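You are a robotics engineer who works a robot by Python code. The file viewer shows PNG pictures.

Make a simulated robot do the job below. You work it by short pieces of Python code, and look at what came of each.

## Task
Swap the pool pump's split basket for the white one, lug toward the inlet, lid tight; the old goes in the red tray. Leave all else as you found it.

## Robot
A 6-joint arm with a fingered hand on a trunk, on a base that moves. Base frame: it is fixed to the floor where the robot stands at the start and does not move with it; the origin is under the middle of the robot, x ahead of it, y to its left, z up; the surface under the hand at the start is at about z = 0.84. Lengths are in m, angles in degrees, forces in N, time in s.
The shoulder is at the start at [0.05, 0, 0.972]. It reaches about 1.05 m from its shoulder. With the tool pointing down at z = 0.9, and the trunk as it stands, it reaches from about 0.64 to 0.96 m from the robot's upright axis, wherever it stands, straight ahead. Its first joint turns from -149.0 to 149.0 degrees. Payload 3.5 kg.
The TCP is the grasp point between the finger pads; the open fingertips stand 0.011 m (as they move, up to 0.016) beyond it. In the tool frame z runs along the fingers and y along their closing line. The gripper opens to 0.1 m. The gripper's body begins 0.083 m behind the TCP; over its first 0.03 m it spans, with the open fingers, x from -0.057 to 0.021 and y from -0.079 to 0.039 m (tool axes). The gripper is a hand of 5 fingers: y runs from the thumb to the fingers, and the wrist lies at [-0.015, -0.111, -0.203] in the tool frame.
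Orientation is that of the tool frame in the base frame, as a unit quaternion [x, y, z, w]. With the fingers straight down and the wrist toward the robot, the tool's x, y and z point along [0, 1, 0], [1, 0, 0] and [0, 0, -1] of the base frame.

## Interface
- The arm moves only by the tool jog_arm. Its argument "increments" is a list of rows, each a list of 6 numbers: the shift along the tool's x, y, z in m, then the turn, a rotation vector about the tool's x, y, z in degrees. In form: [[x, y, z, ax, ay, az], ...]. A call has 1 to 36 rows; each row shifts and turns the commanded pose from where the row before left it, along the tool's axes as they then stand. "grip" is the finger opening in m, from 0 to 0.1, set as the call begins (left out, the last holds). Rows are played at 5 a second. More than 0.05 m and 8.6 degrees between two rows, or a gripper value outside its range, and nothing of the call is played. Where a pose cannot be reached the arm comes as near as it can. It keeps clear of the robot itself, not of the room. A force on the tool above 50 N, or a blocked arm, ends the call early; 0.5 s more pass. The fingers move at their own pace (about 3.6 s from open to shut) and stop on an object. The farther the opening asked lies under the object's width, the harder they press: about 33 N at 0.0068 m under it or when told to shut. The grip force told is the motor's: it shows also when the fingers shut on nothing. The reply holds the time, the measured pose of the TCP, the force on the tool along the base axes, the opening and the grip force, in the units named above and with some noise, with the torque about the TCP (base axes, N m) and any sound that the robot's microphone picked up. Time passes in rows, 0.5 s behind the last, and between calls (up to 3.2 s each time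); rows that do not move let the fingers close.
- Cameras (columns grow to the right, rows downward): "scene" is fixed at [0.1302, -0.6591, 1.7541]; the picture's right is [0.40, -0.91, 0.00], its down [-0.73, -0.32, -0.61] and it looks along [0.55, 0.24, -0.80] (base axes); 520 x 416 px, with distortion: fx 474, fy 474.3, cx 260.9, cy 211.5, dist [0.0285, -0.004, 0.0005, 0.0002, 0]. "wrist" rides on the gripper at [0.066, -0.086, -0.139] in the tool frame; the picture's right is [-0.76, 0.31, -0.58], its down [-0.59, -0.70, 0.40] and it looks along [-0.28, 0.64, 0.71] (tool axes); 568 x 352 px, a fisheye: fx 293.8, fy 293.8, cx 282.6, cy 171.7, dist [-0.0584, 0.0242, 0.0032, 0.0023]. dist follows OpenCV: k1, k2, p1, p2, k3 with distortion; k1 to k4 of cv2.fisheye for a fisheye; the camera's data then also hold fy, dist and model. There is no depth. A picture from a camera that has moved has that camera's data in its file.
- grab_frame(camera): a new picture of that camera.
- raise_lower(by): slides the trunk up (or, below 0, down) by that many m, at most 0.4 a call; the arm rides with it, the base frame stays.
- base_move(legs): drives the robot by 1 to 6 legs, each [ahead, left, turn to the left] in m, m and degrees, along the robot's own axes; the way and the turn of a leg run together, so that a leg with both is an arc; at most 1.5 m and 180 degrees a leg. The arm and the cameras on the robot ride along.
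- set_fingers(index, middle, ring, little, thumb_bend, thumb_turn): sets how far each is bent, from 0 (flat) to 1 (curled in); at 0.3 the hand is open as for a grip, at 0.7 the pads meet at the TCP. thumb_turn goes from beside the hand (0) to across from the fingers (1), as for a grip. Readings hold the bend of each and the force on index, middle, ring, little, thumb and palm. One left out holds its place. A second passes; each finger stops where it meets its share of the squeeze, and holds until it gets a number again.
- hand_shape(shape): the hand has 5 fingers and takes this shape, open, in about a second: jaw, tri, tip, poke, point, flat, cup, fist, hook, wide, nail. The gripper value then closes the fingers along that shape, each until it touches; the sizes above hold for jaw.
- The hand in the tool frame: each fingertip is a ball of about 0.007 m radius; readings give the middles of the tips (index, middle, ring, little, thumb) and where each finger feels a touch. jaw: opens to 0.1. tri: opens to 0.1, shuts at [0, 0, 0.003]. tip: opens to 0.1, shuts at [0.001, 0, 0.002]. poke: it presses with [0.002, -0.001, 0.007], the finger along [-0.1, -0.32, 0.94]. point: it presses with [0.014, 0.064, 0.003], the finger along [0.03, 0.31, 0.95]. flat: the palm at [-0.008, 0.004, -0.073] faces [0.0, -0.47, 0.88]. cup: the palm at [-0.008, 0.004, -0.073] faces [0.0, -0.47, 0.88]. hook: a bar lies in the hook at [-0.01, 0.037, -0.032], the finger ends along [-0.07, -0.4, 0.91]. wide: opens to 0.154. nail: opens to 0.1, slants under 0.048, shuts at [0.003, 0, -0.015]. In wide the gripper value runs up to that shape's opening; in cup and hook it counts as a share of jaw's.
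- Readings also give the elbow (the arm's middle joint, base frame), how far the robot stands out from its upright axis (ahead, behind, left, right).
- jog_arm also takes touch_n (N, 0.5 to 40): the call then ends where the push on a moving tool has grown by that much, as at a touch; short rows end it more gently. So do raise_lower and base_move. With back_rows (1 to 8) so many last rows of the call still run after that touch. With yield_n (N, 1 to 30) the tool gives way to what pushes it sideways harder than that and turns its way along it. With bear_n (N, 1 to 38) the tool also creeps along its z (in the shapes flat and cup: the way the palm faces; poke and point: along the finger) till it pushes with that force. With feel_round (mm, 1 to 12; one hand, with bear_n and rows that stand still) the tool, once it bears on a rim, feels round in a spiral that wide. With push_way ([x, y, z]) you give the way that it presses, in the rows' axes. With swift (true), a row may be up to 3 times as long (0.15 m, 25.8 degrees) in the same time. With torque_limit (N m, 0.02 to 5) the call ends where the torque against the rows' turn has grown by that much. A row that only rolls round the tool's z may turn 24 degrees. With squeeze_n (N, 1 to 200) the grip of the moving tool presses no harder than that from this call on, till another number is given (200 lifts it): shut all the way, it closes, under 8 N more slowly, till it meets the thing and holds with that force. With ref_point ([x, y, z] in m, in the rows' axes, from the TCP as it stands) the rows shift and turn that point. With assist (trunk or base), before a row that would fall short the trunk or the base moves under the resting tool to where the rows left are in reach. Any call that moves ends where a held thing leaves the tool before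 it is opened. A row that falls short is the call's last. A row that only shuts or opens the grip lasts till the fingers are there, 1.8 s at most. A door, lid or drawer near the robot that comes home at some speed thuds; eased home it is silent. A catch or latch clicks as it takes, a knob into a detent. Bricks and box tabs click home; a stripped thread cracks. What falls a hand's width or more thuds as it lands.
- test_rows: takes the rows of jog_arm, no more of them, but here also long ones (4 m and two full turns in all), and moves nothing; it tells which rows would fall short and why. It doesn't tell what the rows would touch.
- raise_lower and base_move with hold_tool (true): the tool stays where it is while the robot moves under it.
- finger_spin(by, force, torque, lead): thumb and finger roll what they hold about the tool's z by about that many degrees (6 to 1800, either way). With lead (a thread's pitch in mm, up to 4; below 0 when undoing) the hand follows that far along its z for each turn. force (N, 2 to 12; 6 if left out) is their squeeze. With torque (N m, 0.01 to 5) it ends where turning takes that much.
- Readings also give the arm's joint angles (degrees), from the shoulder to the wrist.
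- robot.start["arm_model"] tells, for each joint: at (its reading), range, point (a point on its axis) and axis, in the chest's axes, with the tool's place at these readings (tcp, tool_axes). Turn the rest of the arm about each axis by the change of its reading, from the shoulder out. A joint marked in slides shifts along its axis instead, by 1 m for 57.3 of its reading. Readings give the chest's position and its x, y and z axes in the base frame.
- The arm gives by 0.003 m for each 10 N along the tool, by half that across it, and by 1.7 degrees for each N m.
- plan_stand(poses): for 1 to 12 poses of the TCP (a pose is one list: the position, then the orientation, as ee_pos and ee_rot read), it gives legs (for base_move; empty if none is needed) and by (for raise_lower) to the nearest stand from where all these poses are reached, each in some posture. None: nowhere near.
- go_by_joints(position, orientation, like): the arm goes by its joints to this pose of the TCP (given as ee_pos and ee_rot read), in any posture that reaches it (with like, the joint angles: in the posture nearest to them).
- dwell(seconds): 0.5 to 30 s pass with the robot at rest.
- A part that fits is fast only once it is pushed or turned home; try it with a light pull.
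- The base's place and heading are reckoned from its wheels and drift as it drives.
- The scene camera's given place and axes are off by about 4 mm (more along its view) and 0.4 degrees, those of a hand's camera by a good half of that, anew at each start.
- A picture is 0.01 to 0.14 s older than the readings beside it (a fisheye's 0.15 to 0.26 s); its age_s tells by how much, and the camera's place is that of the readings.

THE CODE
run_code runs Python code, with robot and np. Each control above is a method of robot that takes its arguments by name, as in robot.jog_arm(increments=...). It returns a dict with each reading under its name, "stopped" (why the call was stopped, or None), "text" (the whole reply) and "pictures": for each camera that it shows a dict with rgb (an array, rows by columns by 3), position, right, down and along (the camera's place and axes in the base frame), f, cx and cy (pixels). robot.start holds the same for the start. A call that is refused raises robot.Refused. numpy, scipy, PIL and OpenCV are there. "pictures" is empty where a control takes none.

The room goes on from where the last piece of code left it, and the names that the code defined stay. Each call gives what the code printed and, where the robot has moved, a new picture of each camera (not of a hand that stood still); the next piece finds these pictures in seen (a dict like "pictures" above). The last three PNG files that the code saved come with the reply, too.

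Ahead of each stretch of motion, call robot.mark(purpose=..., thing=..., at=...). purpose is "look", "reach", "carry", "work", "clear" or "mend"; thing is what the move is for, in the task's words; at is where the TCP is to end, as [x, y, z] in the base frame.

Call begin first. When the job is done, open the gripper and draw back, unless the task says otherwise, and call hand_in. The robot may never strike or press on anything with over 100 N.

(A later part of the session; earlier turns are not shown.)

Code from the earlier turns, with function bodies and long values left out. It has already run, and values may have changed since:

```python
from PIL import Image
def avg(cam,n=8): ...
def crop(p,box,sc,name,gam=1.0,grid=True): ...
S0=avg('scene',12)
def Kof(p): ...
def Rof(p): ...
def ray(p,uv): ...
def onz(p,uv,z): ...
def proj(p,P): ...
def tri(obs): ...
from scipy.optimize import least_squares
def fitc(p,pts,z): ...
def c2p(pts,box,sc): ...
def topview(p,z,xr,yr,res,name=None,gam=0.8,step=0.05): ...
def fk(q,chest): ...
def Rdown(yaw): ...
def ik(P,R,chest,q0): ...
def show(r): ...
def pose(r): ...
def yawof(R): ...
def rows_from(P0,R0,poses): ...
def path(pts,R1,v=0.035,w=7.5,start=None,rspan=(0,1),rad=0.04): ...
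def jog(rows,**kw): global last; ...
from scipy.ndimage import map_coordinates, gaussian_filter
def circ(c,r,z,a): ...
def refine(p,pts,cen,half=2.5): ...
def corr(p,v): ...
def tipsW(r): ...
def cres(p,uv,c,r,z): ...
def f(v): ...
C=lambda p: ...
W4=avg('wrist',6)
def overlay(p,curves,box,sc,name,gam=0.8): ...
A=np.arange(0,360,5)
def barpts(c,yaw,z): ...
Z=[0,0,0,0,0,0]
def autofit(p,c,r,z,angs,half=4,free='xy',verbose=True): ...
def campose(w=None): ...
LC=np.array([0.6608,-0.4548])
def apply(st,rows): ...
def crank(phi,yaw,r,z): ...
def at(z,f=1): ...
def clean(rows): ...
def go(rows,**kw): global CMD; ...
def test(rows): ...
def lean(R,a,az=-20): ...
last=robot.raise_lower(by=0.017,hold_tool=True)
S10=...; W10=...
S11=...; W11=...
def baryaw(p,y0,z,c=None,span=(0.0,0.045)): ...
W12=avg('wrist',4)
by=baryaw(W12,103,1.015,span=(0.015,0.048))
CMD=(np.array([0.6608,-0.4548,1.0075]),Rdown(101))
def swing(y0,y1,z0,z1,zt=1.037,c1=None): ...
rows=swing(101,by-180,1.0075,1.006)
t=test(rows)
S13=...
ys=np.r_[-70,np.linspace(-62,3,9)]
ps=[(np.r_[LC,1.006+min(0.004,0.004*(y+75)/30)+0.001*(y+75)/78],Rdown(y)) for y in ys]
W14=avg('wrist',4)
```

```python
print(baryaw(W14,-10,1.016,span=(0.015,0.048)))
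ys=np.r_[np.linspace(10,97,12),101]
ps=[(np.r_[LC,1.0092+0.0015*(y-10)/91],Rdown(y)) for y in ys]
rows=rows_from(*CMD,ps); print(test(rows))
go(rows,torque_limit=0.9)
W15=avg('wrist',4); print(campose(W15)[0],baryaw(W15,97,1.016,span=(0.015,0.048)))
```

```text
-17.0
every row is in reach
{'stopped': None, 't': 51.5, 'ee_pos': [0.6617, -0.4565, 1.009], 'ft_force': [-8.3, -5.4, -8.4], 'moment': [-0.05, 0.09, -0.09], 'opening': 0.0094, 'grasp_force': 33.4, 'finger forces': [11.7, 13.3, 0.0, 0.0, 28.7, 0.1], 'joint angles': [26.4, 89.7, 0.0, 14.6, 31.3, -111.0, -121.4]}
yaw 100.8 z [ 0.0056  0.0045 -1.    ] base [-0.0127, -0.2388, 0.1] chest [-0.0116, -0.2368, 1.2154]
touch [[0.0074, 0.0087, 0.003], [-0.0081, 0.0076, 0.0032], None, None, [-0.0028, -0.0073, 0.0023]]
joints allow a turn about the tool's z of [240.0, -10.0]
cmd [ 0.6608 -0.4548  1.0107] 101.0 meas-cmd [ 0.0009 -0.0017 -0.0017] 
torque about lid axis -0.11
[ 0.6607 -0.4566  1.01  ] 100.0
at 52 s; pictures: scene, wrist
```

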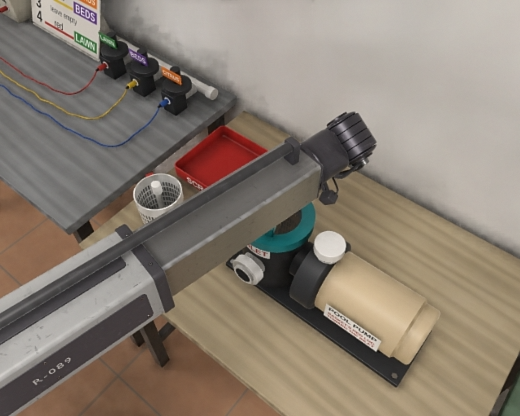

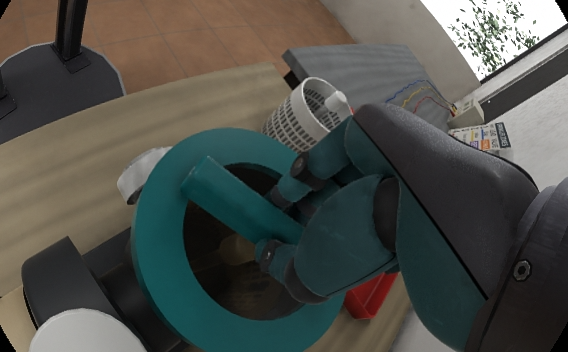

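```python
last=robot.dwell(seconds=0.6); show(last); print(last.get('mean force'))
S15=avg('scene',8)
a=crop(S0,(255,200,325,265),8,None); b=crop(S15,(255,200,325,265),8,None)
Image.fromarray(np.hstack([a,b])).save('a.png')
def lidz(p,angs=np.arange(-150,-95,4),r=0.0792,z=0.97):
    pc=C(p); u=proj(pc,circ(LC,r,z,angs)); e=refine(p,u,proj(pc,np.r_[LC,z]),3)
    s=least_squares(lambda v:cres(pc,e,LC,r,v[0]),[z],loss='cauchy',f_scale=.3,x_scale=.001); return s.x[0]
for n,p in (('S0',S0),('S10',S10),('S11',S11),('S13',S13),('S15',S15)): print(n,lidz(p,np.arange(-175,-135,3)))
```

```text
{'stopped': None, 't': 52.1, 'ee_pos': [0.6617, -0.4564, 1.009], 'ft_force': [-8.0, -4.6, -8.7], 'moment': [-0.03, 0.06, -0.11], 'opening': 0.0095, 'grasp_force': 32.5, 'finger forces': [12.0, 13.4, 0.0, 0.1, 28.8, 0.0], 'joint angles': [26.4, 89.7, 0.0, 14.6, 31.3, -111.0, -121.4]}
yaw 100.8 z [ 0.0056  0.0045 -1.    ] base [-0.0127, -0.2387, 0.1] chest [-0.0115, -0.2368, 1.2154]
[-7.91, -4.87, -8.33]
S0 0.9683369673592828
S10 0.9691801293728427
S11 0.9719313134779267
S13 0.9720003312088736
S15 0.9740002944521287
at 52 s; pictures: scene, wrist, a.png
```

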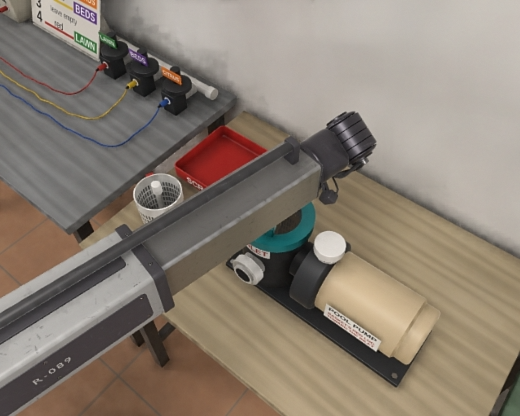

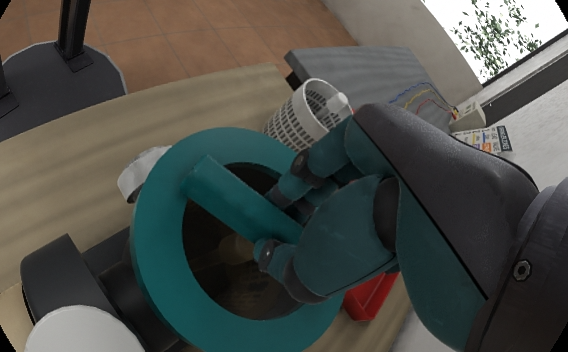

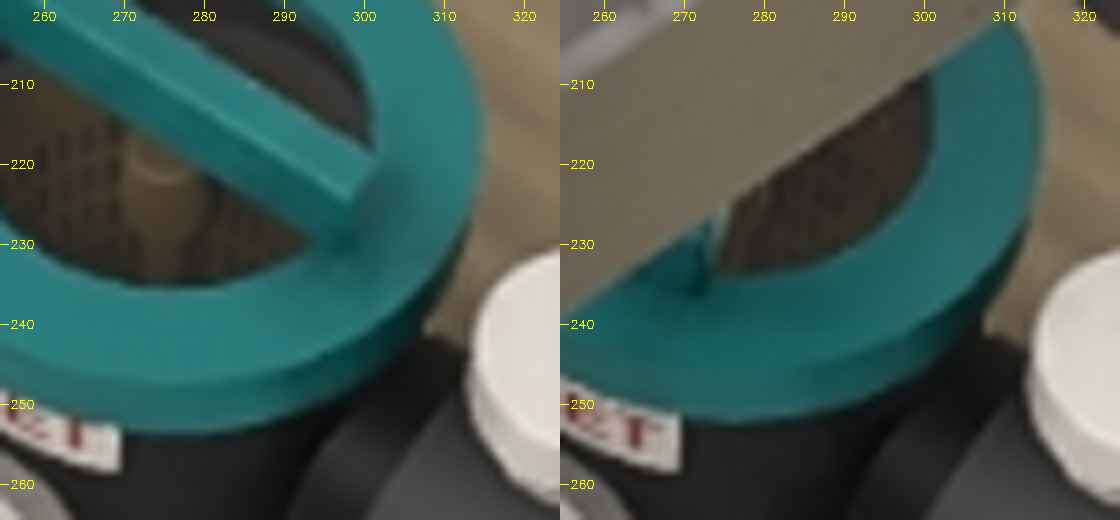

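```python
tgt=(CMD[0]+[-0.002,-0.001,0.003],CMD[1]); keep=CMD
ok=go(rows_from(*CMD,[tgt])+[Z,Z])
S16=avg('scene',8); print(lidz(S16,np.arange(-175,-135,3),z=.975))
```

```text
{'stopped': None, 't': 52.8, 'ee_pos': [0.6613, -0.4566, 1.0092], 'ft_force': [-2.6, -1.2, -13.1], 'moment': [-0.01, 0.04, -0.08], 'opening': 0.0095, 'grasp_force': 33.4, 'finger forces': [12.0, 13.7, 0.0, 0.0, 27.4, 0.0], 'joint angles': [26.5, 89.8, 0.0, 14.5, 31.3, -111.1, -121.5]}
yaw 100.8 z [ 0.0076  0.0047 -1.    ] base [-0.0126, -0.2387, 0.1] chest [-0.011, -0.2371, 1.2152]
mean force [-3.1, -2.54, -12.33]
touch [[0.008, 0.0094, 0.0028], [-0.0078, 0.0074, 0.0032], None, None, [-0.0019, -0.0071, 0.0014]]
joints allow a turn about the tool's z of [240.0, 0.0]
cmd [ 0.6588 -0.4558  1.0137] 101.0 meas-cmd [ 0.0025 -0.0008 -0.0045] 
torque about lid axis -0.09
0.9739980816767057
at 53 s; pictures: scene, wrist
```

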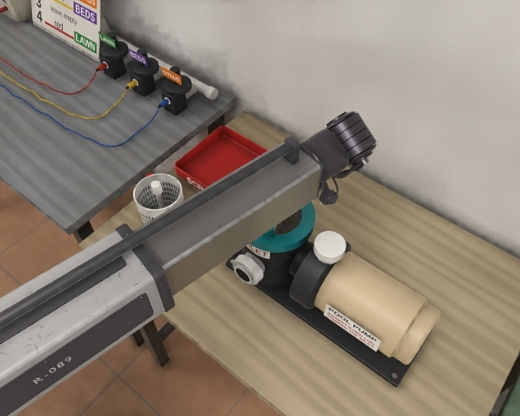

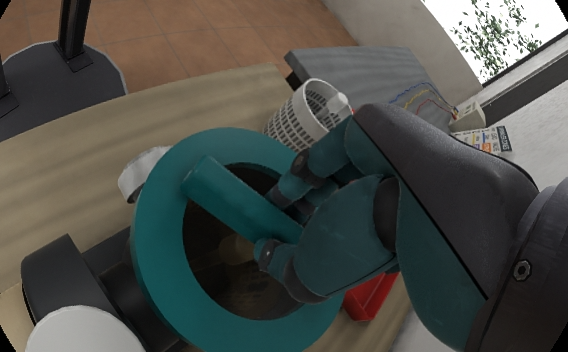

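```python
LC=np.array([0.6606,-0.4555])
rows=swing(101,-80,1.011,1.009,zt=1.039); t=test(rows); print(t)
if t.startswith('every'):
    robot.mark(purpose='reach',thing='pump lid',at=[*LC,1.009])
    if go(rows,grip=0.034):
        W16=avg('wrist',3); by=baryaw(W16,-80,1.018,span=(0.01,0.048)); print(by)
        robot.mark(purpose='work',thing='pump lid',at=[*LC,1.013])
        go([Z],grip=0.0)
        ys=np.r_[-76,np.linspace(-68,12,11)]
        ps=[(np.r_[LC,1.009+min(0.0015,0.0015*(y+80)/30)+0.0012*(y+80)/92],Rdown(y)) for y in ys]
        go(rows_from(*CMD,ps)+[Z,Z],torque_limit=0.9)
        W17=avg('wrist',4); print(campose(W17)[0],baryaw(W17,8,1.019,span=(0.015,0.048)))
        S17=avg('scene',8); print(lidz(S17,np.arange(-175,-135,3),z=.975))
```

```text
every row is in reach
{'stopped': None, 't': 58.5, 'ee_pos': [0.6612, -0.4556, 1.0084], 'ft_force': [-0.4, 0.2, -0.3], 'moment': [0.02, -0.03, 0.04], 'opening': 0.0363, 'grasp_force': 0.1, 'finger forces': [0.0, 0.0, 0.1, 0.1, 0.1, 0.0], 'joint angles': [10.8, 89.7, 0.0, 6.9, -34.7, -77.5, 73.1]}
yaw -79.9 z [-0.0005  0.006  -1.    ] base [-0.0127, -0.2387, 0.1] chest [-0.0099, -0.2374, 1.215]
joints allow a turn about the tool's z of [60.0, -190.0]
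cmd [ 0.6606 -0.4555  1.009 ] -80.0 meas-cmd [ 0.0006 -0.0001 -0.0006] 
torque about lid axis 0.04
-80.5
{'stopped': None, 't': 61.0, 'ee_pos': [0.6622, -0.4549, 1.0081], 'ft_force': [-2.9, -0.3, 0.3], 'moment': [-0.04, 0.03, -0.05], 'opening': 0.01, 'grasp_force': 32.7, 'finger forces': [14.9, 15.3, 0.0, 0.1, 30.2, 0.0], 'joint angles': [10.8, 89.7, 0.0, 6.9, -34.9, -77.7, 73.6]}
yaw -80.4 z [-0.0007  0.008  -1.    ] base [-0.0127, -0.2387, 0.1] chest [-0.0102, -0.2375, 1.215]
mean force [0.05, -0.34, -0.1]
touch [[0.0088, 0.0084, 0.003], [-0.0082, 0.0077, 0.0033], None, None, [0.0012, -0.0068, 0.0009]]
joints allow a turn about the tool's z of [60.0, -190.0]
cmd [ 0.6606 -0.4555  1.009 ] -80.0 meas-cmd [ 0.0016  0.0006 -0.0009] 
torque about lid axis -0.05
{'stopped': None, 't': 64.0, 'ee_pos': [0.662, -0.4578, 1.0097], 'ft_force': [0.0, -3.8, -3.6], 'moment': [-0.1, 0.01, -0.1], 'opening': 0.0053, 'grasp_force': 33.0, 'finger forces': [17.2, 13.5, 0.0, 0.0, 32.3, 0.0], 'joint angles': [26.4, 89.8, 0.0, 5.6, 25.0, -61.5, -44.8]}
yaw 11.9 z [ 0.0003 -0.0028 -1.    ] base [-0.0127, -0.2387, 0.1] chest [-0.0113, -0.2375, 1.2144]
mean force [-0.55, -3.88, -3.63]
touch [[0.0129, 0.0081, 0.0031], [-0.007, 0.0076, 0.0029], None, None, [0.002, -0.0079, 0.0025]]
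joints allow a turn about the tool's z of [150.0, -90.0]
cmd [ 0.6606 -0.4555  1.0117] 12.0 meas-cmd [ 0.0014 -0.0023 -0.002 ] 
torque about lid axis -0.11
[ 0.6615 -0.4582  1.009 ] 13.0
0.975749543993338
at 64 s; pictures: scene, wrist
```

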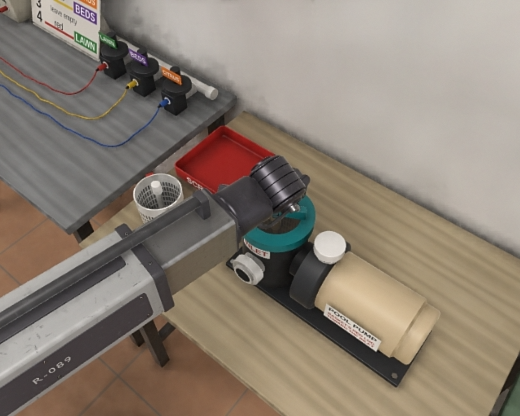

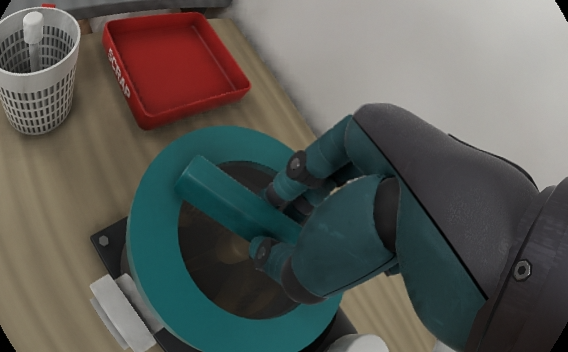

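```python
ps=[(np.array([0.6606,-0.4562,1.0137]),Rdown(17)),(np.array([0.6606,-0.4568,1.0157]),Rdown(22))]
go(rows_from(*CMD,ps)+[Z,Z])
W18=avg('wrist',4); print(campose(W18)[0],baryaw(W18,20,1.021,span=(0.015,0.048)))
S18=avg('scene',8); print(lidz(S18,np.arange(-175,-135,3),z=.978))
```

```text
{'stopped': None, 't': 64.8, 'ee_pos': [0.6624, -0.4564, 1.0104], 'ft_force': [3.7, 0.0, -12.6], 'moment': [-0.04, 0.01, -0.11], 'opening': 0.0097, 'grasp_force': 33.2, 'finger forces': [17.2, 12.5, 0.0, 0.0, 27.0, 0.0], 'joint angles': [27.7, 89.9, 0.0, 6.5, 29.8, -67.0, -55.4]}
yaw 21.6 z [-0.0038  0.005  -1.    ] base [-0.0126, -0.2387, 0.1] chest [-0.0102, -0.2373, 1.2149]
mean force [2.48, -0.4, -13.38]
touch [[0.0099, 0.0086, 0.0029], [-0.0065, 0.0079, 0.0032], None, None, [0.002, -0.0079, 0.0018]]
joints allow a turn about the tool's z of [160.0, -80.0]
cmd [ 0.6606 -0.4568  1.0157] 22.0 meas-cmd [ 0.0018  0.0004 -0.0053] 
torque about lid axis -0.11
[ 0.6618 -0.4582  1.0097] 17.0
0.9758743684293109
at 65 s; pictures: scene, wrist
```

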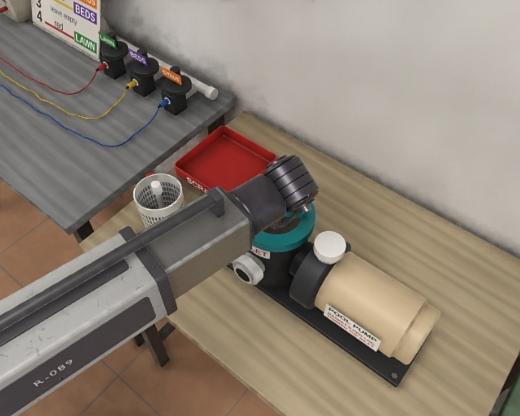

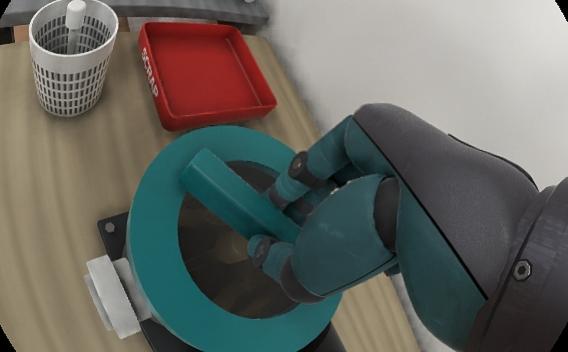

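```python
LC=np.array([0.661,-0.456])
ys=np.r_[np.linspace(28,99,10),103]
ps=[(np.r_[LC,1.0142+0.001*(y-28)/75],Rdown(y)) for y in ys]
rows=rows_from(*CMD,ps)+[Z,Z]; t=test(rows); print(t)
if t.startswith('every'):
    go(rows,torque_limit=0.9)
    W19=avg('wrist',4); print(campose(W19)[0],baryaw(W19,100,1.021,span=(0.015,0.048)))
    S19=avg('scene',8); print(lidz(S19,np.arange(-175,-135,3),z=.978))
```

```text
every row is in reach
{'stopped': None, 't': 67.6, 'ee_pos': [0.6645, -0.4563, 1.0124], 'ft_force': [3.4, -1.2, -12.9], 'moment': [0.01, -0.08, -0.15], 'opening': 0.0064, 'grasp_force': 32.9, 'finger forces': [15.5, 14.6, 0.1, 0.1, 31.2, 0.0], 'joint angles': [26.1, 90.0, 0.0, 14.8, 30.8, -112.1, -123.0]}
yaw 102.7 z [ 0.0051  0.0086 -1.    ] base [-0.0127, -0.2387, 0.1] chest [-0.0101, -0.2374, 1.215]
mean force [3.54, -0.54, -13.16]
touch [[0.0111, 0.0086, 0.0038], [-0.0048, 0.0078, 0.0026], None, None, [0.0031, -0.0075, 0.0014]]
joints allow a turn about the tool's z of [240.0, 0.0]
cmd [ 0.661  -0.456   1.0152] 103.0 meas-cmd [ 0.0035 -0.0003 -0.0028] 
torque about lid axis -0.15
[ 0.663  -0.4577  1.0102] 97.0
0.9761575904207173
at 68 s; pictures: scene, wrist
```

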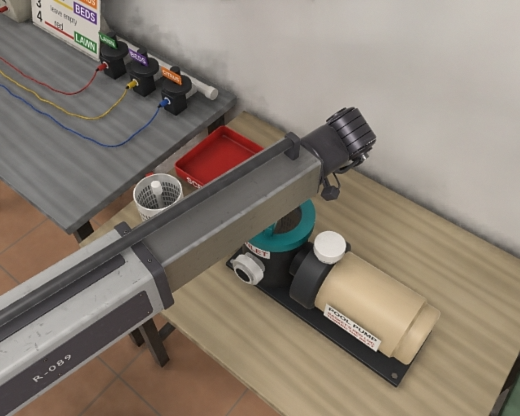

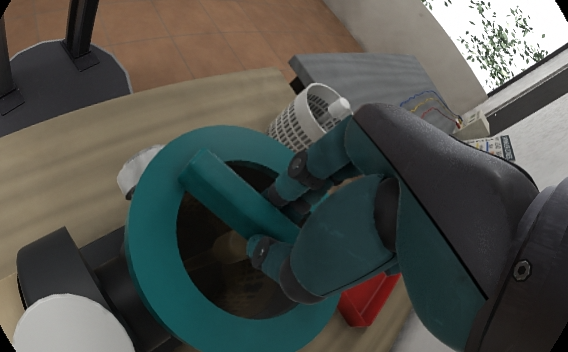

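```python
rows=swing(103,-82,1.0135,1.011,zt=1.041); t=test(rows); print(t)
if t.startswith('every'):
    robot.mark(purpose='reach',thing='pump lid',at=[*LC,1.011])
    if go(rows,grip=0.034):
        W20=avg('wrist',3); by=baryaw(W20,-82,1.02,span=(0.01,0.048)); print(by)
        S20=avg('scene',8); print(lidz(S20,np.arange(-175,-135,3),z=.977))
        robot.mark(purpose='work',thing='pump lid',at=[*LC,1.016])
        go([Z],grip=0.0)
        ys=np.r_[-78,np.linspace(-70,20,12),24]
        ps=[(np.r_[LC,1.011+0.005*(y+82)/106],Rdown(y)) for y in ys]
        go(rows_from(*CMD,ps)+[Z,Z],torque_limit=0.9)
        W21=avg('wrist',4); print(campose(W21)[0],baryaw(W21,18,1.021,span=(0.015,0.048)))
        S21=avg('scene',8); print(lidz(S21,np.arange(-175,-135,3),z=.978))
```

```text
every row is in reach
{'stopped': None, 't': 73.7, 'ee_pos': [0.6628, -0.4565, 1.0125], 'ft_force': [0.5, 0.2, 0.5], 'moment': [-0.02, 0.01, -0.03], 'opening': 0.0349, 'grasp_force': 0.0, 'finger forces': [0.1, 0.0, 0.1, 0.1, 0.0, 0.0], 'joint angles': [10.7, 89.9, 0.0, 7.1, -35.4, -78.9, 75.0]}
yaw -82.2 z [ 0.0017  0.0041 -1.    ] base [-0.0127, -0.2387, 0.1] chest [-0.0131, -0.2365, 1.2163]
joints allow a turn about the tool's z of [60.0, -190.0]
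cmd [ 0.661 -0.456  1.011] -82.0 meas-cmd [ 0.0018 -0.0005  0.0015] 
torque about lid axis -0.03
-81.5
0.9760463163301113
{'stopped': None, 't': 75.6, 'ee_pos': [0.663, -0.456, 1.0123], 'ft_force': [3.1, 0.7, 0.4], 'moment': [-0.03, 0.02, 0.07], 'opening': 0.0092, 'grasp_force': 32.7, 'finger forces': [15.3, 15.7, 0.0, 0.1, 30.9, 0.1], 'joint angles': [10.6, 89.9, 0.0, 7.1, -35.4, -78.9, 75.1]}
yaw -82.1 z [ 0.0019  0.0021 -1.    ] base [-0.0126, -0.2387, 0.1] chest [-0.0128, -0.2365, 1.2163]
mean force [0.26, -0.17, 0.11]
touch [[0.0074, 0.0085, 0.0024], [-0.0098, 0.009, 0.0025], None, None, [-0.0009, -0.0075, 0.0025]]
joints allow a turn about the tool's z of [60.0, -190.0]
cmd [ 0.661 -0.456  1.011] -82.0 meas-cmd [0.002  0.     0.0013] 
torque about lid axis 0.07
{'stopped': None, 't': 79.2, 'ee_pos': [0.6629, -0.4553, 1.0175], 'ft_force': [0.3, 0.7, -1.4], 'moment': [0.03, -0.01, 0.03], 'opening': 0.0044, 'grasp_force': 32.7, 'finger forces': [12.9, 17.3, 0.0, 0.0, 29.5, 0.1], 'joint angles': [27.9, 90.4, 0.0, 6.7, 30.9, -68.6, -57.2]}
yaw 23.7 z [-0.0034  0.0094 -0.9999] base [-0.0127, -0.2387, 0.1] chest [-0.0131, -0.2368, 1.2163]
mean force [0.5, 1.07, -1.17]
touch [[0.0083, 0.006, 0.0026], [-0.0098, 0.0116, 0.0042], None, None, [-0.0053, -0.0073, 0.0022]]
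joints allow a turn about the tool's z of [170.0, -80.0]
cmd [ 0.661 -0.456  1.016] 24.0 meas-cmd [0.0019 0.0007 0.0015] 
torque about lid axis 0.03
[ 0.6596 -0.4564  1.0171] 32.0
0.9825090122854636
at 79 s; pictures: scene, wrist
```

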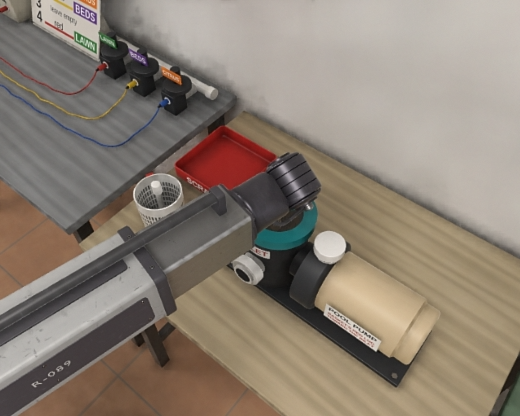

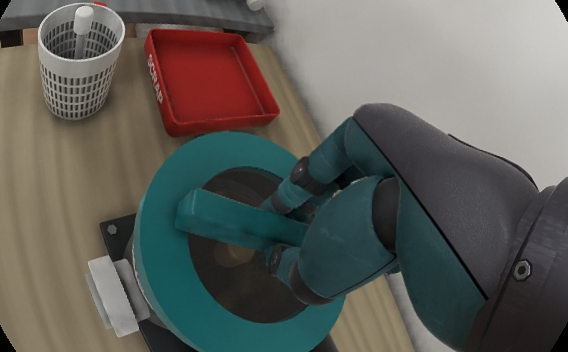

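```python
by=baryaw(W21,40,1.025,span=(0.015,0.045)); print(by,last['fingertips'])
overlay(W21,[circ(LC,.0792,1.003,A),circ(LC,.0524,1.003,A),barpts(LC,by,1.026),tipsW(last)],(100,100,400,352),4,'a.png',0.6)
overlay(S21,[circ(LC,.0792,1.003,A),circ(LC,.0792,.9813,A)],(220,175,330,295),8,'b.png')
```

```text
42.0 [[0.0091, 0.0094, 0.0027], [-0.0096, 0.0143, 0.0038], [-0.0231, -0.0185, -0.0556], [-0.0321, -0.0165, -0.0631], [-0.0051, -0.0117, 0.0017]]
at 79 s; pictures: a.png, b.png
```

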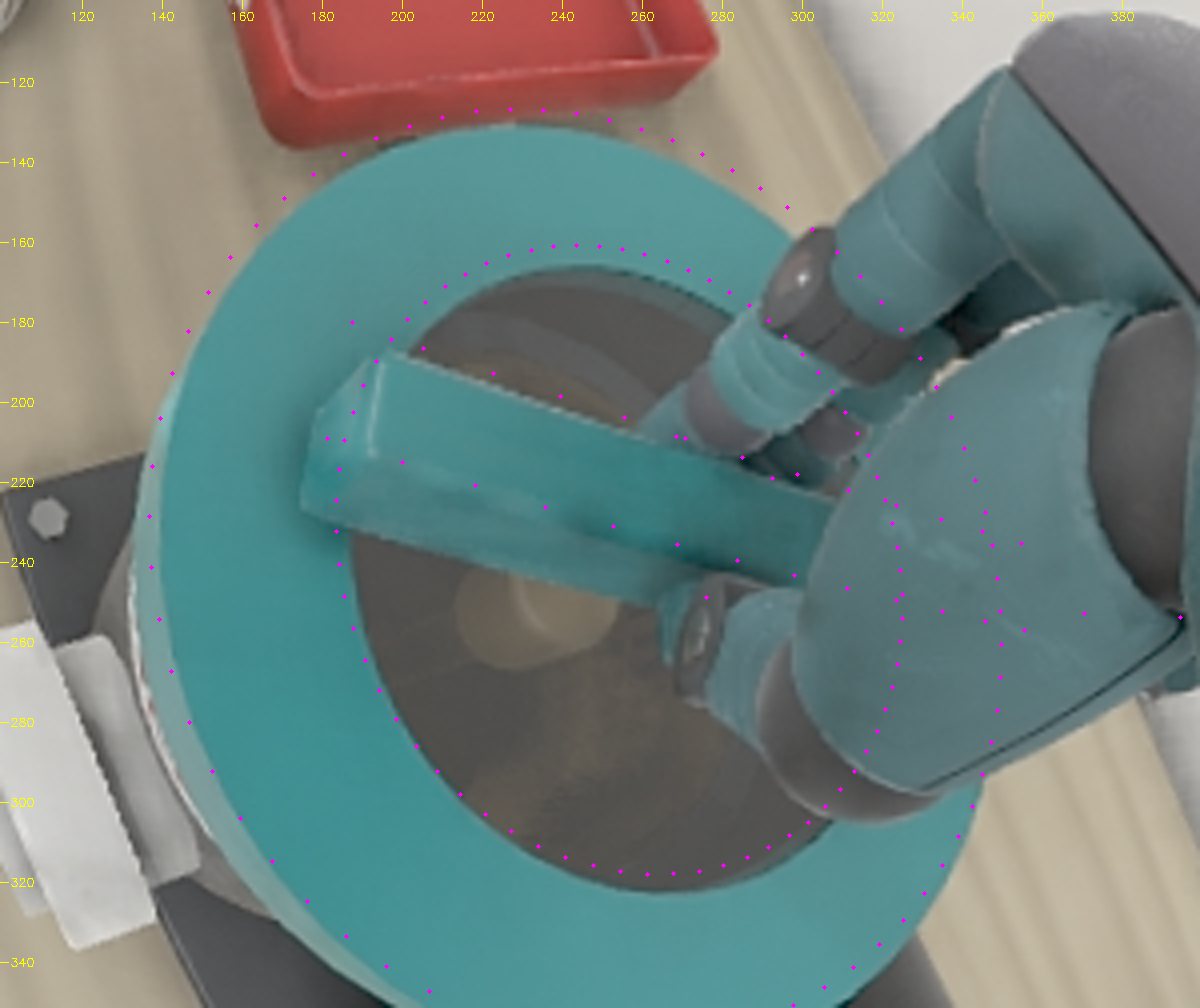

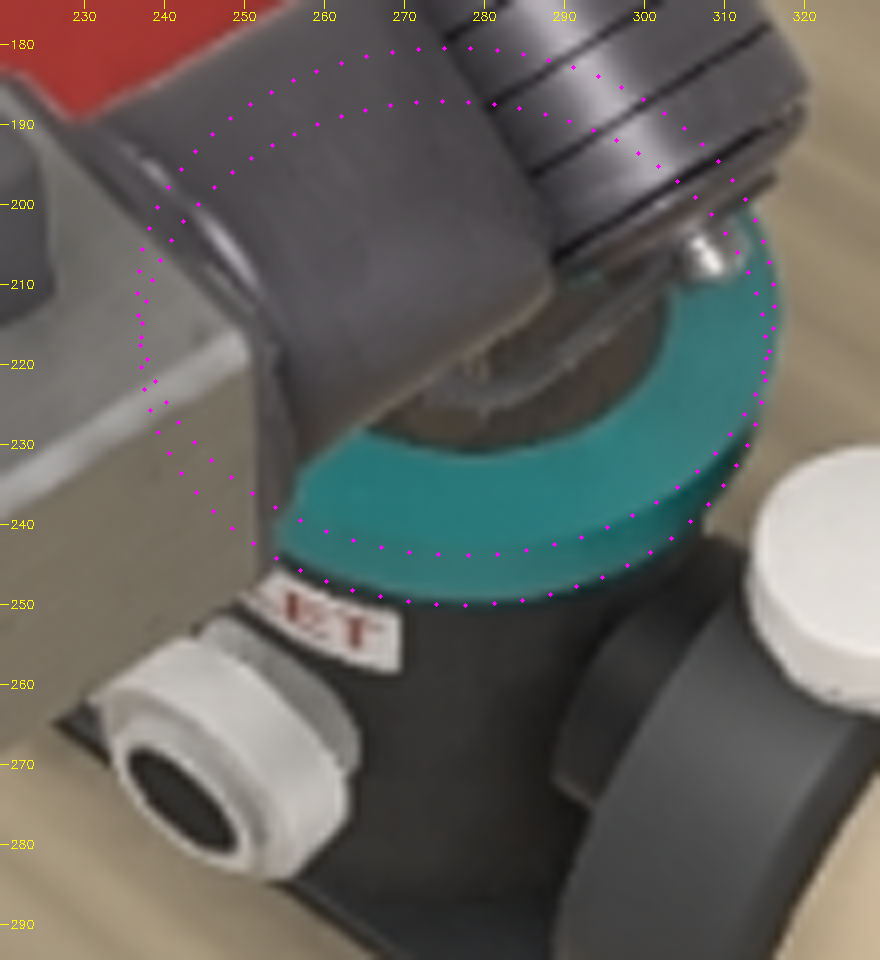

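```python
PK=np.array([0.548,-0.275])
print('plate corner',onz(C(S0),(225.5,264),0.806), onz(C(W21),(99.5,222.5),0.81))
for yw in (55,62,70):
    print(yw,test(path([np.r_[LC,1.048],[0.562,-0.29,1.048],np.r_[PK,0.95],np.r_[PK,0.85]],Rdown(yw),v=0.03,start=CMD,rspan=(0.1,0.6))))
robot.mark(purpose='carry',thing='pump lid',at=[*PK,0.837])
go(path([np.r_[LC,1.044]],Rdown(24),v=0.01,start=CMD),squeeze_n=14)
W22=avg('wrist',4); S22=avg('scene',4); print(last['fingertips'],baryaw(W22,36,1.053,span=(0.015,0.045)))
```

```text
plate corner [ 0.6105 -0.3549  0.806 ] [ 0.6075 -0.3558  0.81  ]
55 every row is in reach
62 every row is in reach
70 every row is in reach
{'stopped': None, 't': 80.3, 'ee_pos': [0.663, -0.4552, 1.046], 'ft_force': [0.4, 0.3, -1.8], 'moment': [0.02, -0.01, -0.02], 'opening': 0.0115, 'grasp_force': 14.8, 'finger forces': [8.0, 6.2, 0.1, 0.0, 14.1, 0.0], 'joint angles': [27.8, 93.0, 0.0, 6.7, 30.2, -70.8, -55.7]}
yaw 23.7 z [-0.0028  0.0066 -1.    ] base [-0.0127, -0.2387, 0.1] chest [-0.0131, -0.2369, 1.2163]
touch [[0.0088, 0.0093, 0.0034], [-0.008, 0.0062, 0.0034], None, None, [0.0011, -0.0088, 0.0028]]
joints allow a turn about the tool's z of [160.0, -30.0]
cmd [ 0.661 -0.456  1.044] 24.0 meas-cmd [0.002  0.0008 0.002 ] 
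torque about lid axis -0.02
[[0.0096, 0.013, 0.0026], [-0.0093, 0.0108, 0.0033], [-0.0231, -0.0185, -0.0556], [-0.0321, -0.0165, -0.0631], [0.0025, -0.0138, 0.0037]] 31.0
at 80 s; pictures: scene, wrist
```

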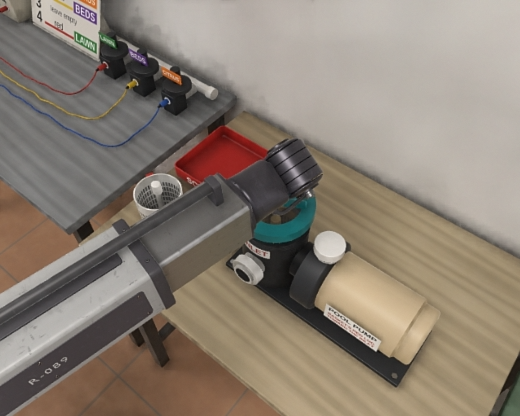

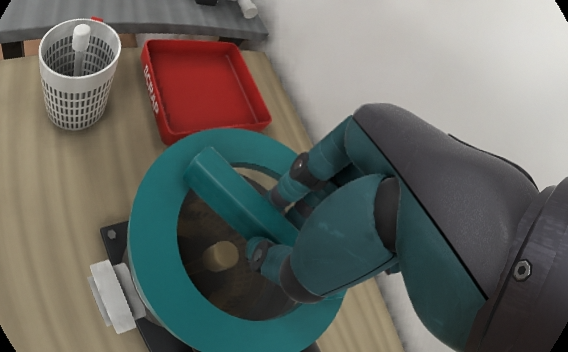

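```python
rows=path([[0.645,-0.43,1.054],[0.562,-0.29,1.05],np.r_[PK,0.95],np.r_[PK,0.855]],Rdown(57),v=0.032,start=CMD,rspan=(0.15,0.65))
t=test(rows); print(t,len(rows))
if t.startswith('every') and go(rows):
    W23=avg('wrist',3)
    go([[0,0,0.005,0,0,0]]*7,touch_n=3)
    S23=avg('scene',10); crop(S23,(220,175,330,295),9,'a.png',0.6)
```

```text
every row is in reach 14
{'stopped': None, 't': 83.5, 'ee_pos': [0.5494, -0.2719, 0.8563], 'ft_force': [0.9, -0.6, -2.0], 'moment': [-0.02, 0.01, -0.01], 'opening': 0.0089, 'grasp_force': 14.4, 'finger forces': [7.5, 6.5, 0.1, 0.0, 14.0, 0.1], 'joint angles': [16.6, 71.9, 0.0, 1.7, 39.7, -65.9, -88.2]}
yaw 56.8 z [ 0.0017  0.0058 -1.    ] base [-0.0127, -0.2387, 0.1] chest [-0.0133, -0.2365, 1.2163]
touch [[0.0091, 0.0065, 0.0034], [-0.0089, 0.0072, 0.0044], None, None, [0.0002, -0.0094, 0.0029]]
joints allow a turn about the tool's z of [10.0, -110.0]
cmd [ 0.548 -0.275  0.855] 57.0 meas-cmd [0.0014 0.0031 0.0013] 
torque about lid axis -0.11
{'stopped': "stopped in row 6: the force on the tool changed by as much as was asked; the commanded pose now lies on the row's line, as far along as the tool got", 't': 85.2, 'ee_pos': [0.5491, -0.2733, 0.8391], 'ft_force': [0.0, -0.6, -2.2], 'moment': [0.01, -0.03, -0.02], 'opening': 0.0096, 'grasp_force': 14.7, 'finger forces': [7.7, 6.9, 0.0, 0.1, 14.6, 0.0], 'joint angles': [16.8, 70.1, 0.0, 2.0, 40.1, -64.7, -89.5]}
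yaw 56.9 z [ 0.0004  0.0082 -1.    ] base [-0.0127, -0.2387, 0.1] chest [-0.0134, -0.2364, 1.2162]
touch [[0.0088, 0.0072, 0.0027], [-0.0091, 0.007, 0.0029], None, None, [-0.0003, -0.009, 0.0029]]
joints allow a turn about the tool's z of [10.0, -110.0]
stopped in row 6 the force on the tool changed by as much as was asked; the commanded pose now lies on the row's line, as far along as the tool got
cmd [ 0.5493 -0.2733  0.8384] 56.9 meas-cmd [-0.0002  0.      0.0007] SHORT
torque about lid axis 0.05
at 85 s; pictures: scene, wrist, a.png
```

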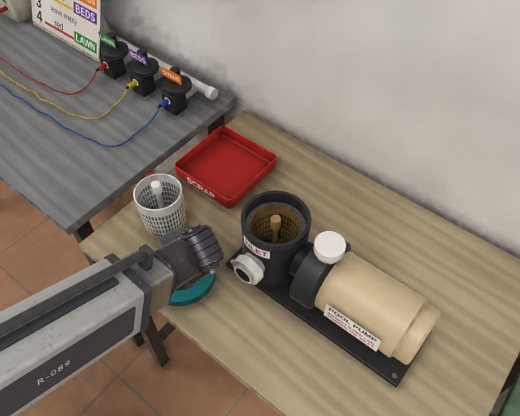

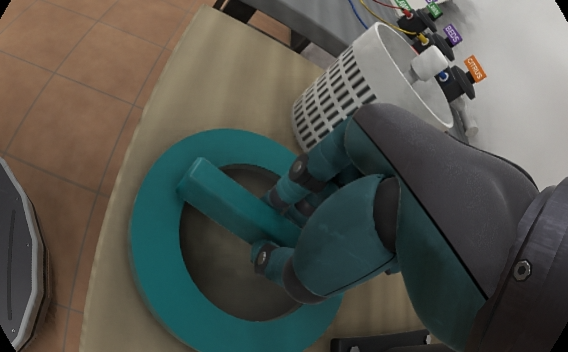

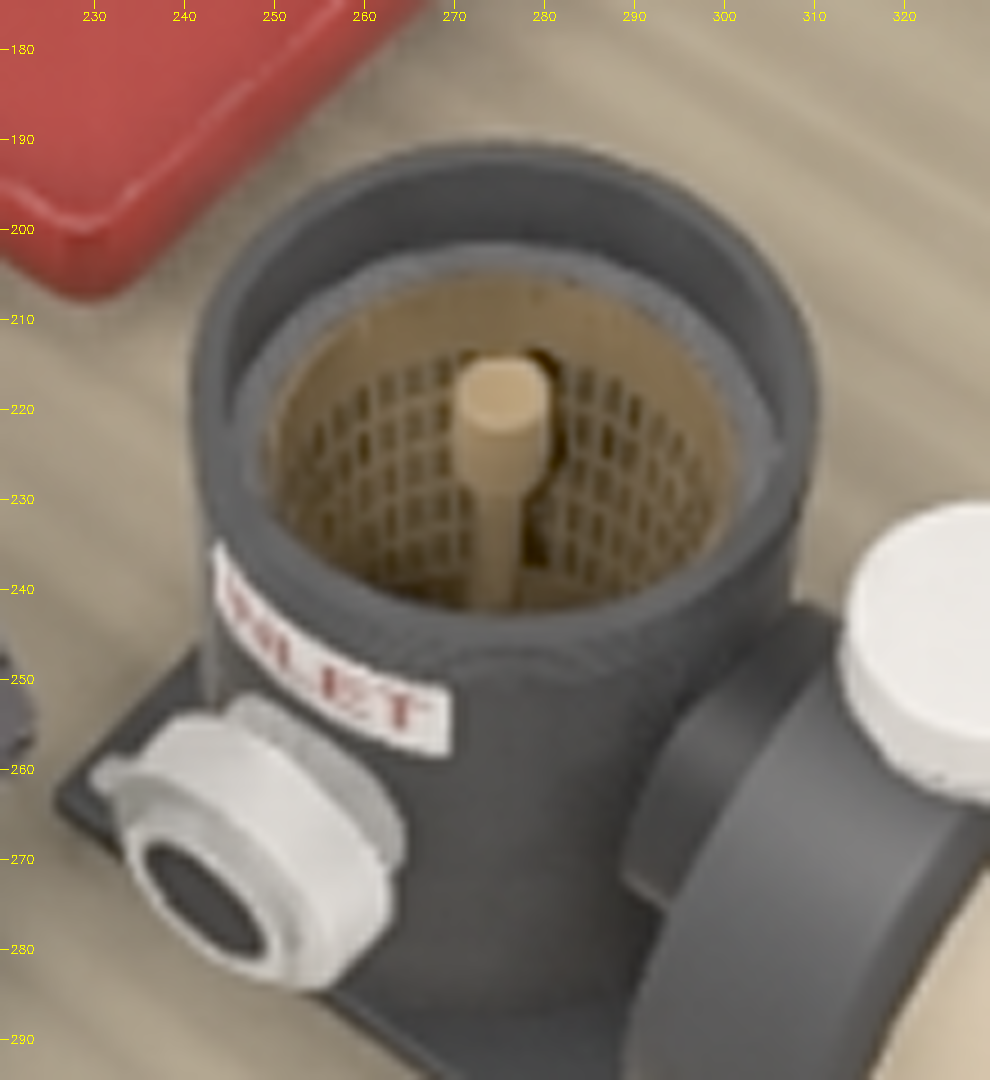

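```python
W24=avg('wrist',4); PARK=(np.array([0.548,-0.275,0.837]),Rdown(57))
for z in (0.975,0.98,0.985): print(z,fitc(C(S23),c2p([(190,390),(230,265),(340,172),(500,140),(660,175),(780,270),(820,390)],(220,175),9),z)[0],onz(C(S23),c2p((501,393),(220,175),9),z))
for z in (0.945,0.95,0.955): print(z,fitc(C(S23),c2p([(232,420),(280,330),(370,265),(500,241),(640,268),(735,335),(778,430)],(220,175),9),z)[0])
robot.mark(purpose='clear',thing='pump lid',at=[*PK,0.87])
p=CMD[0]+[0,0,-0.0015]
go(rows_from(*CMD,[(p,CMD[1])])+[Z],grip=0.044)
robot.mark(purpose='reach',thing='split basket',at=[*LC,0.969])
rows=path([[0.555,-0.285,0.97],[0.60,-0.355,1.03],np.r_[LC,1.025],np.r_[LC,1.005]],Rdown(15),v=0.035,start=CMD,rspan=(0.4,0.95))
t=test(rows); print(t,len(rows))
if t.startswith('every') and go(rows):
    W25=avg('wrist',8)
    overlay(W25,[circ(LC,.07,.984,A),circ(LC,.063,.95,A),circ(LC,.011,.977,A[::4]),tipsW(last)],(100,120,360,352),4,'a.png',0.55)
```

```text
0.975 [ 0.6655 -0.4529  0.0716] [ 0.6621 -0.4535  0.975 ]
0.98 [ 0.6621 -0.4543  0.0711] [ 0.6587 -0.4548  0.98  ]
0.985 [ 0.6586 -0.4556  0.0707] [ 0.6552 -0.4561  0.985 ]
0.945 [ 0.6663 -0.4538  0.0648]
0.95 [ 0.663  -0.455   0.0644]
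0.955 [ 0.6596 -0.4563  0.064 ]
{'stopped': None, 't': 86.1, 'ee_pos': [0.5487, -0.2729, 0.8376], 'ft_force': [0.3, -0.1, -0.2], 'moment': [-0.01, 0.02, 0.0], 'opening': 0.0185, 'grasp_force': 0.1, 'finger forces': [0.0, 0.1, 0.0, 0.1, 0.1, 0.0], 'joint angles': [16.8, 70.0, 0.0, 1.9, 40.2, -64.6, -89.6]}
yaw 56.9 z [-0.0002  0.0063 -1.    ] base [-0.0127, -0.2387, 0.1] chest [-0.0135, -0.2364, 1.2163]
joints allow a turn about the tool's z of [10.0, -110.0]
cmd [ 0.5493 -0.2733  0.8369] 56.9 meas-cmd [-0.0006  0.0004  0.0007] 
torque about lid axis -0.04
every row is in reach 12
{'stopped': None, 't': 89.2, 'ee_pos': [0.6607, -0.4569, 1.0064], 'ft_force': [-1.3, -0.8, -0.5], 'moment': [-0.01, -0.02, -0.03], 'opening': 0.0434, 'grasp_force': 0.0, 'finger forces': [0.1, 0.0, 0.0, 0.1, 0.1, 0.1], 'joint angles': [26.9, 89.5, 0.0, 5.9, 26.6, -62.8, -48.3]}
yaw 14.8 z [-0.0012 -0.0016 -1.    ] base [-0.0127, -0.2387, 0.1] chest [-0.0133, -0.2368, 1.2163]
joints allow a turn about the tool's z of [160.0, -90.0]
cmd [ 0.661 -0.456  1.005] 15.0 meas-cmd [-0.0003 -0.0009  0.0014] 
torque about lid axis -0.03
at 89 s; pictures: scene, wrist, a.png
```

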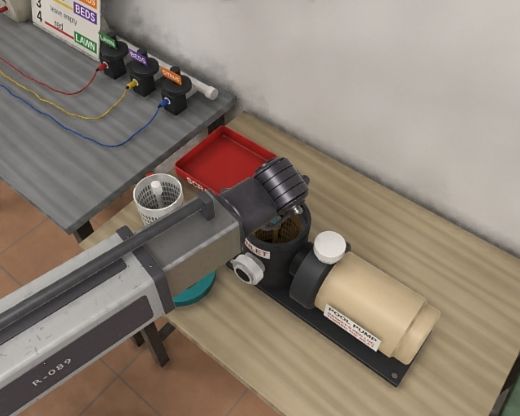

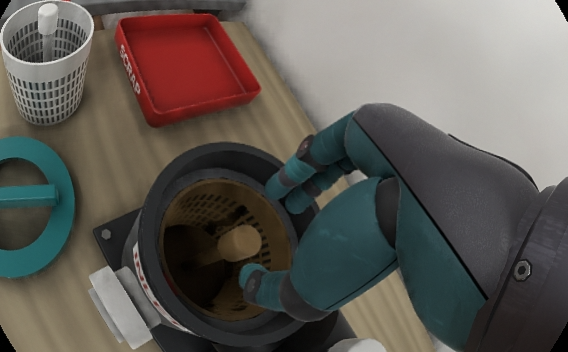

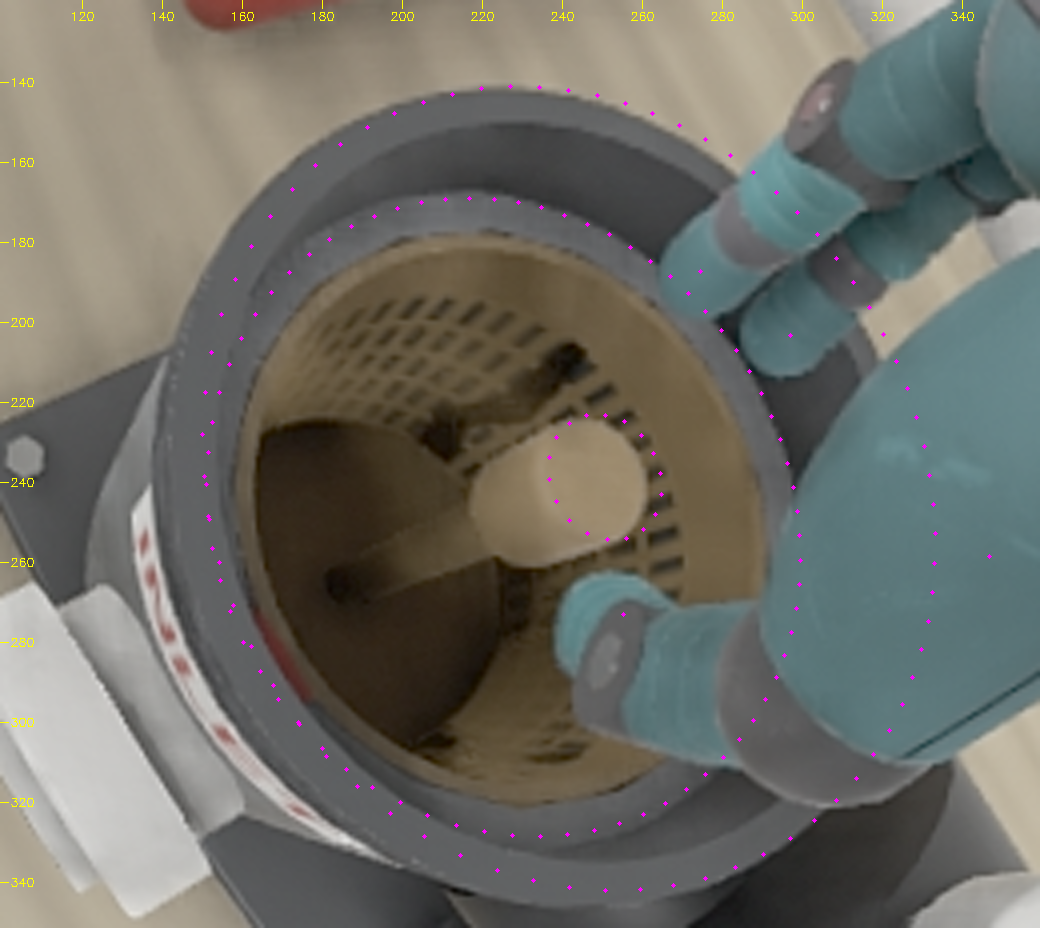

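```python
pc=C(W25)
rim=c2p([(470,232),(350,262),(270,345),(236,480),(248,600),(320,715),(420,780),(530,805),(640,775),(760,600),(755,450),(690,335),(590,258)],(100,120),4)
for z in (.948,.952,.956):
    c=fitc(pc,rim,z)[0]; Lg=onz(pc,c2p([(255,608),(313,701)],(100,120),4),z)
    print(z,c,np.degrees(np.arctan2(*(Lg[:,:2]-c[:2]).T[::-1])))
for z in (.972,.976,.98): print(onz(pc,c2p((590,478),(100,120),4),z))
print(tri([(pc,c2p((590,478),(100,120),4)),(C(S23),c2p((501,393),(220,175),9))]))
autofit(W25,LC,.071,.982,np.r_[np.arange(15,90,5),np.arange(195,235,5)],free='z')
I=onz(pc,c2p([(28,630),(135,912)],(100,120),4),.93); print('inlet',np.degrees(np.arctan2(*(I[0]-I[1])[1::-1]))+90)
topview(pc,.952,(.58,.74),(-.536,-.376),.0002,'a.png',0.5,0.02)
crop(W25,(0,0,110,130),7,'b.png',0.9)
for w,uv in ((W25,None),): print(proj(C(w),[0.6605,-0.164,0.947]))
```

```text
0.948 [ 0.6603 -0.4552  0.057 ] [156.0842 174.6679]
0.952 [ 0.6583 -0.4543  0.0558] [156.0842 174.6679]
0.956 [ 0.6563 -0.4535  0.0547] [156.0842 174.6679]
[ 0.6613 -0.4552  0.972 ]
[ 0.659  -0.4542  0.976 ]
[ 0.6567 -0.4533  0.98  ]
(array([ 0.6591, -0.4541,  0.9777]), [array([ 1.2, -0.7]), array([-0.2,  0.4])])
fit [ 0.6569 -0.4542] 0.071 0.9831 med res 0.22 23
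inlet 153.08772199718487
[50.2018  7.4561]
at 89 s; pictures: a.png, b.png
```

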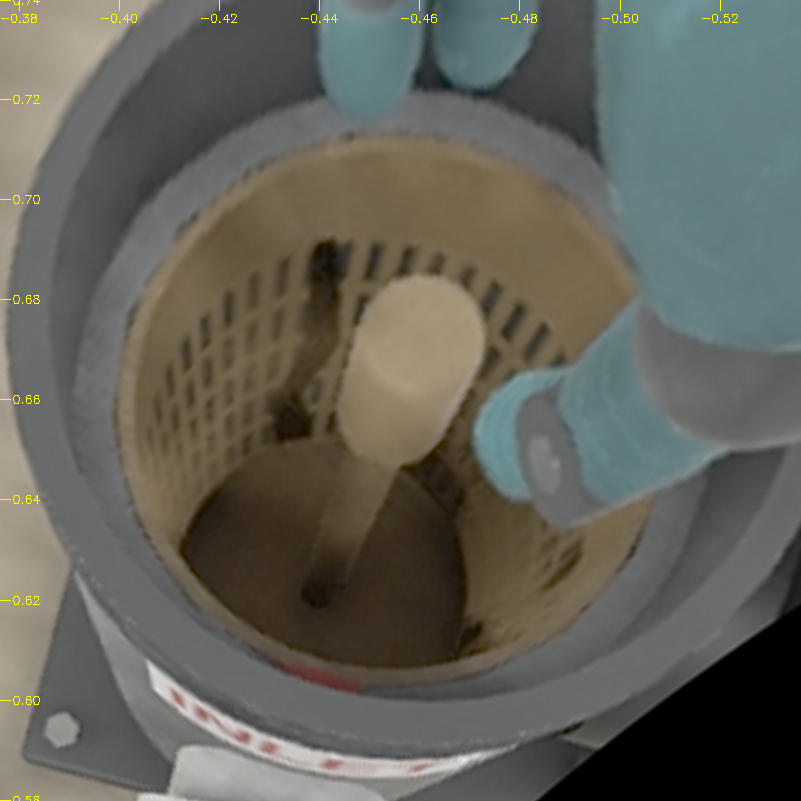

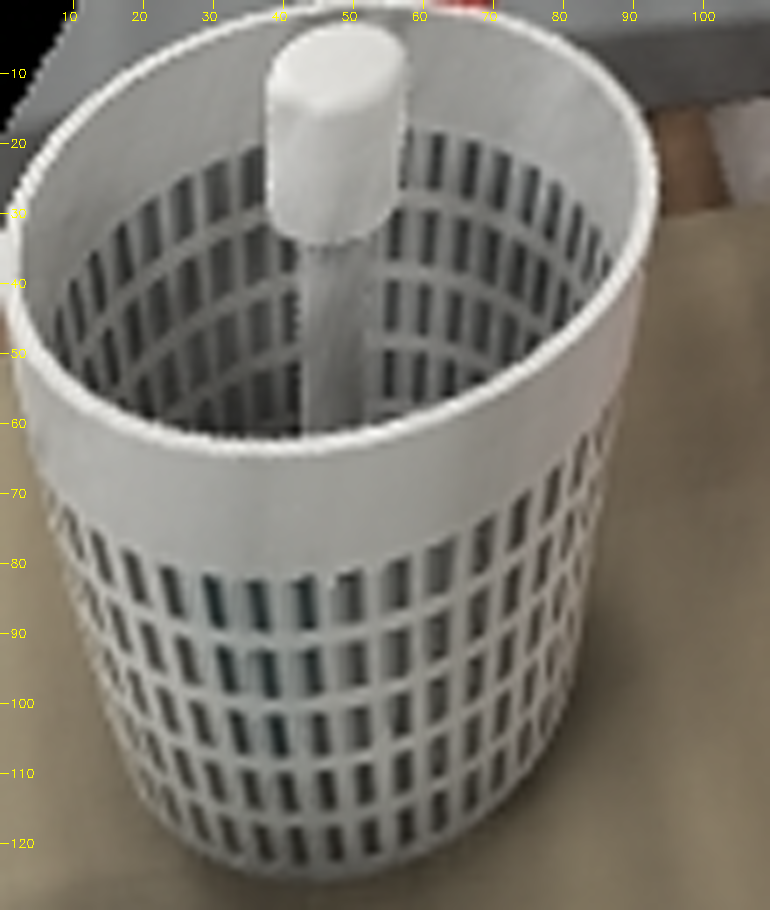

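```python
go(path([np.r_[LC+[0,0.0005],0.965]],Rdown(15),v=0.012,start=CMD),grip=0.04)
W26=avg('wrist',6); L26=last
go([Z],grip=0.0,squeeze_n=14)
print(last['fingertips'])
W27=avg('wrist',6); L27=last
crop(W27,(130,120,390,352),4,'a.png',0.55)
```

```text
{'stopped': None, 't': 90.6, 'ee_pos': [0.6598, -0.4558, 0.9661], 'ft_force': [0.4, 0.8, 0.6], 'moment': [0.0, -0.02, 0.02], 'opening': 0.0409, 'grasp_force': 0.1, 'finger forces': [0.0, 0.0, 0.0, 0.0, 0.1, 0.0], 'joint angles': [26.7, 85.4, 0.0, 5.9, 27.5, -59.2, -50.3]}
yaw 14.8 z [-0.0012 -0.0016 -1.    ] base [-0.0127, -0.2387, 0.1] chest [-0.0133, -0.2368, 1.2163]
joints allow a turn about the tool's z of [170.0, -100.0]
cmd [ 0.661  -0.4555  0.965 ] 15.0 meas-cmd [-0.0012 -0.0003  0.0011] 
torque about lid axis 0.02
{'stopped': None, 't': 92.7, 'ee_pos': [0.6597, -0.4558, 0.9662], 'ft_force': [0.3, -0.3, 0.3], 'moment': [0.0, 0.06, 0.0], 'opening': 0.0162, 'grasp_force': 9.5, 'finger forces': [3.5, 4.0, 0.0, 0.0, 8.1, 0.1], 'joint angles': [26.7, 85.4, 0.0, 5.9, 27.5, -59.2, -50.3]}
yaw 14.8 z [-0.0012 -0.0016 -1.    ] base [-0.0127, -0.2387, 0.1] chest [-0.0132, -0.2368, 1.2163]
mean force [0.16, 0.01, 0.23]
touch [[0.0065, 0.0098, 0.0025], [-0.0074, 0.011, 0.0042], None, None, [0.0001, -0.0094, 0.0022]]
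joints allow a turn about the tool's z of [170.0, -100.0]
cmd [ 0.661  -0.4555  0.965 ] 15.0 meas-cmd [-0.0013 -0.0003  0.0012] 
torque about lid axis -0.00
[[0.0079, 0.0135, 0.0031], [-0.0091, 0.0153, 0.0041], [-0.0237, -0.0174, -0.0454], [-0.0325, -0.0174, -0.0542], [0.002, -0.0147, 0.0032]]
at 93 s; pictures: scene, wrist, a.png
```

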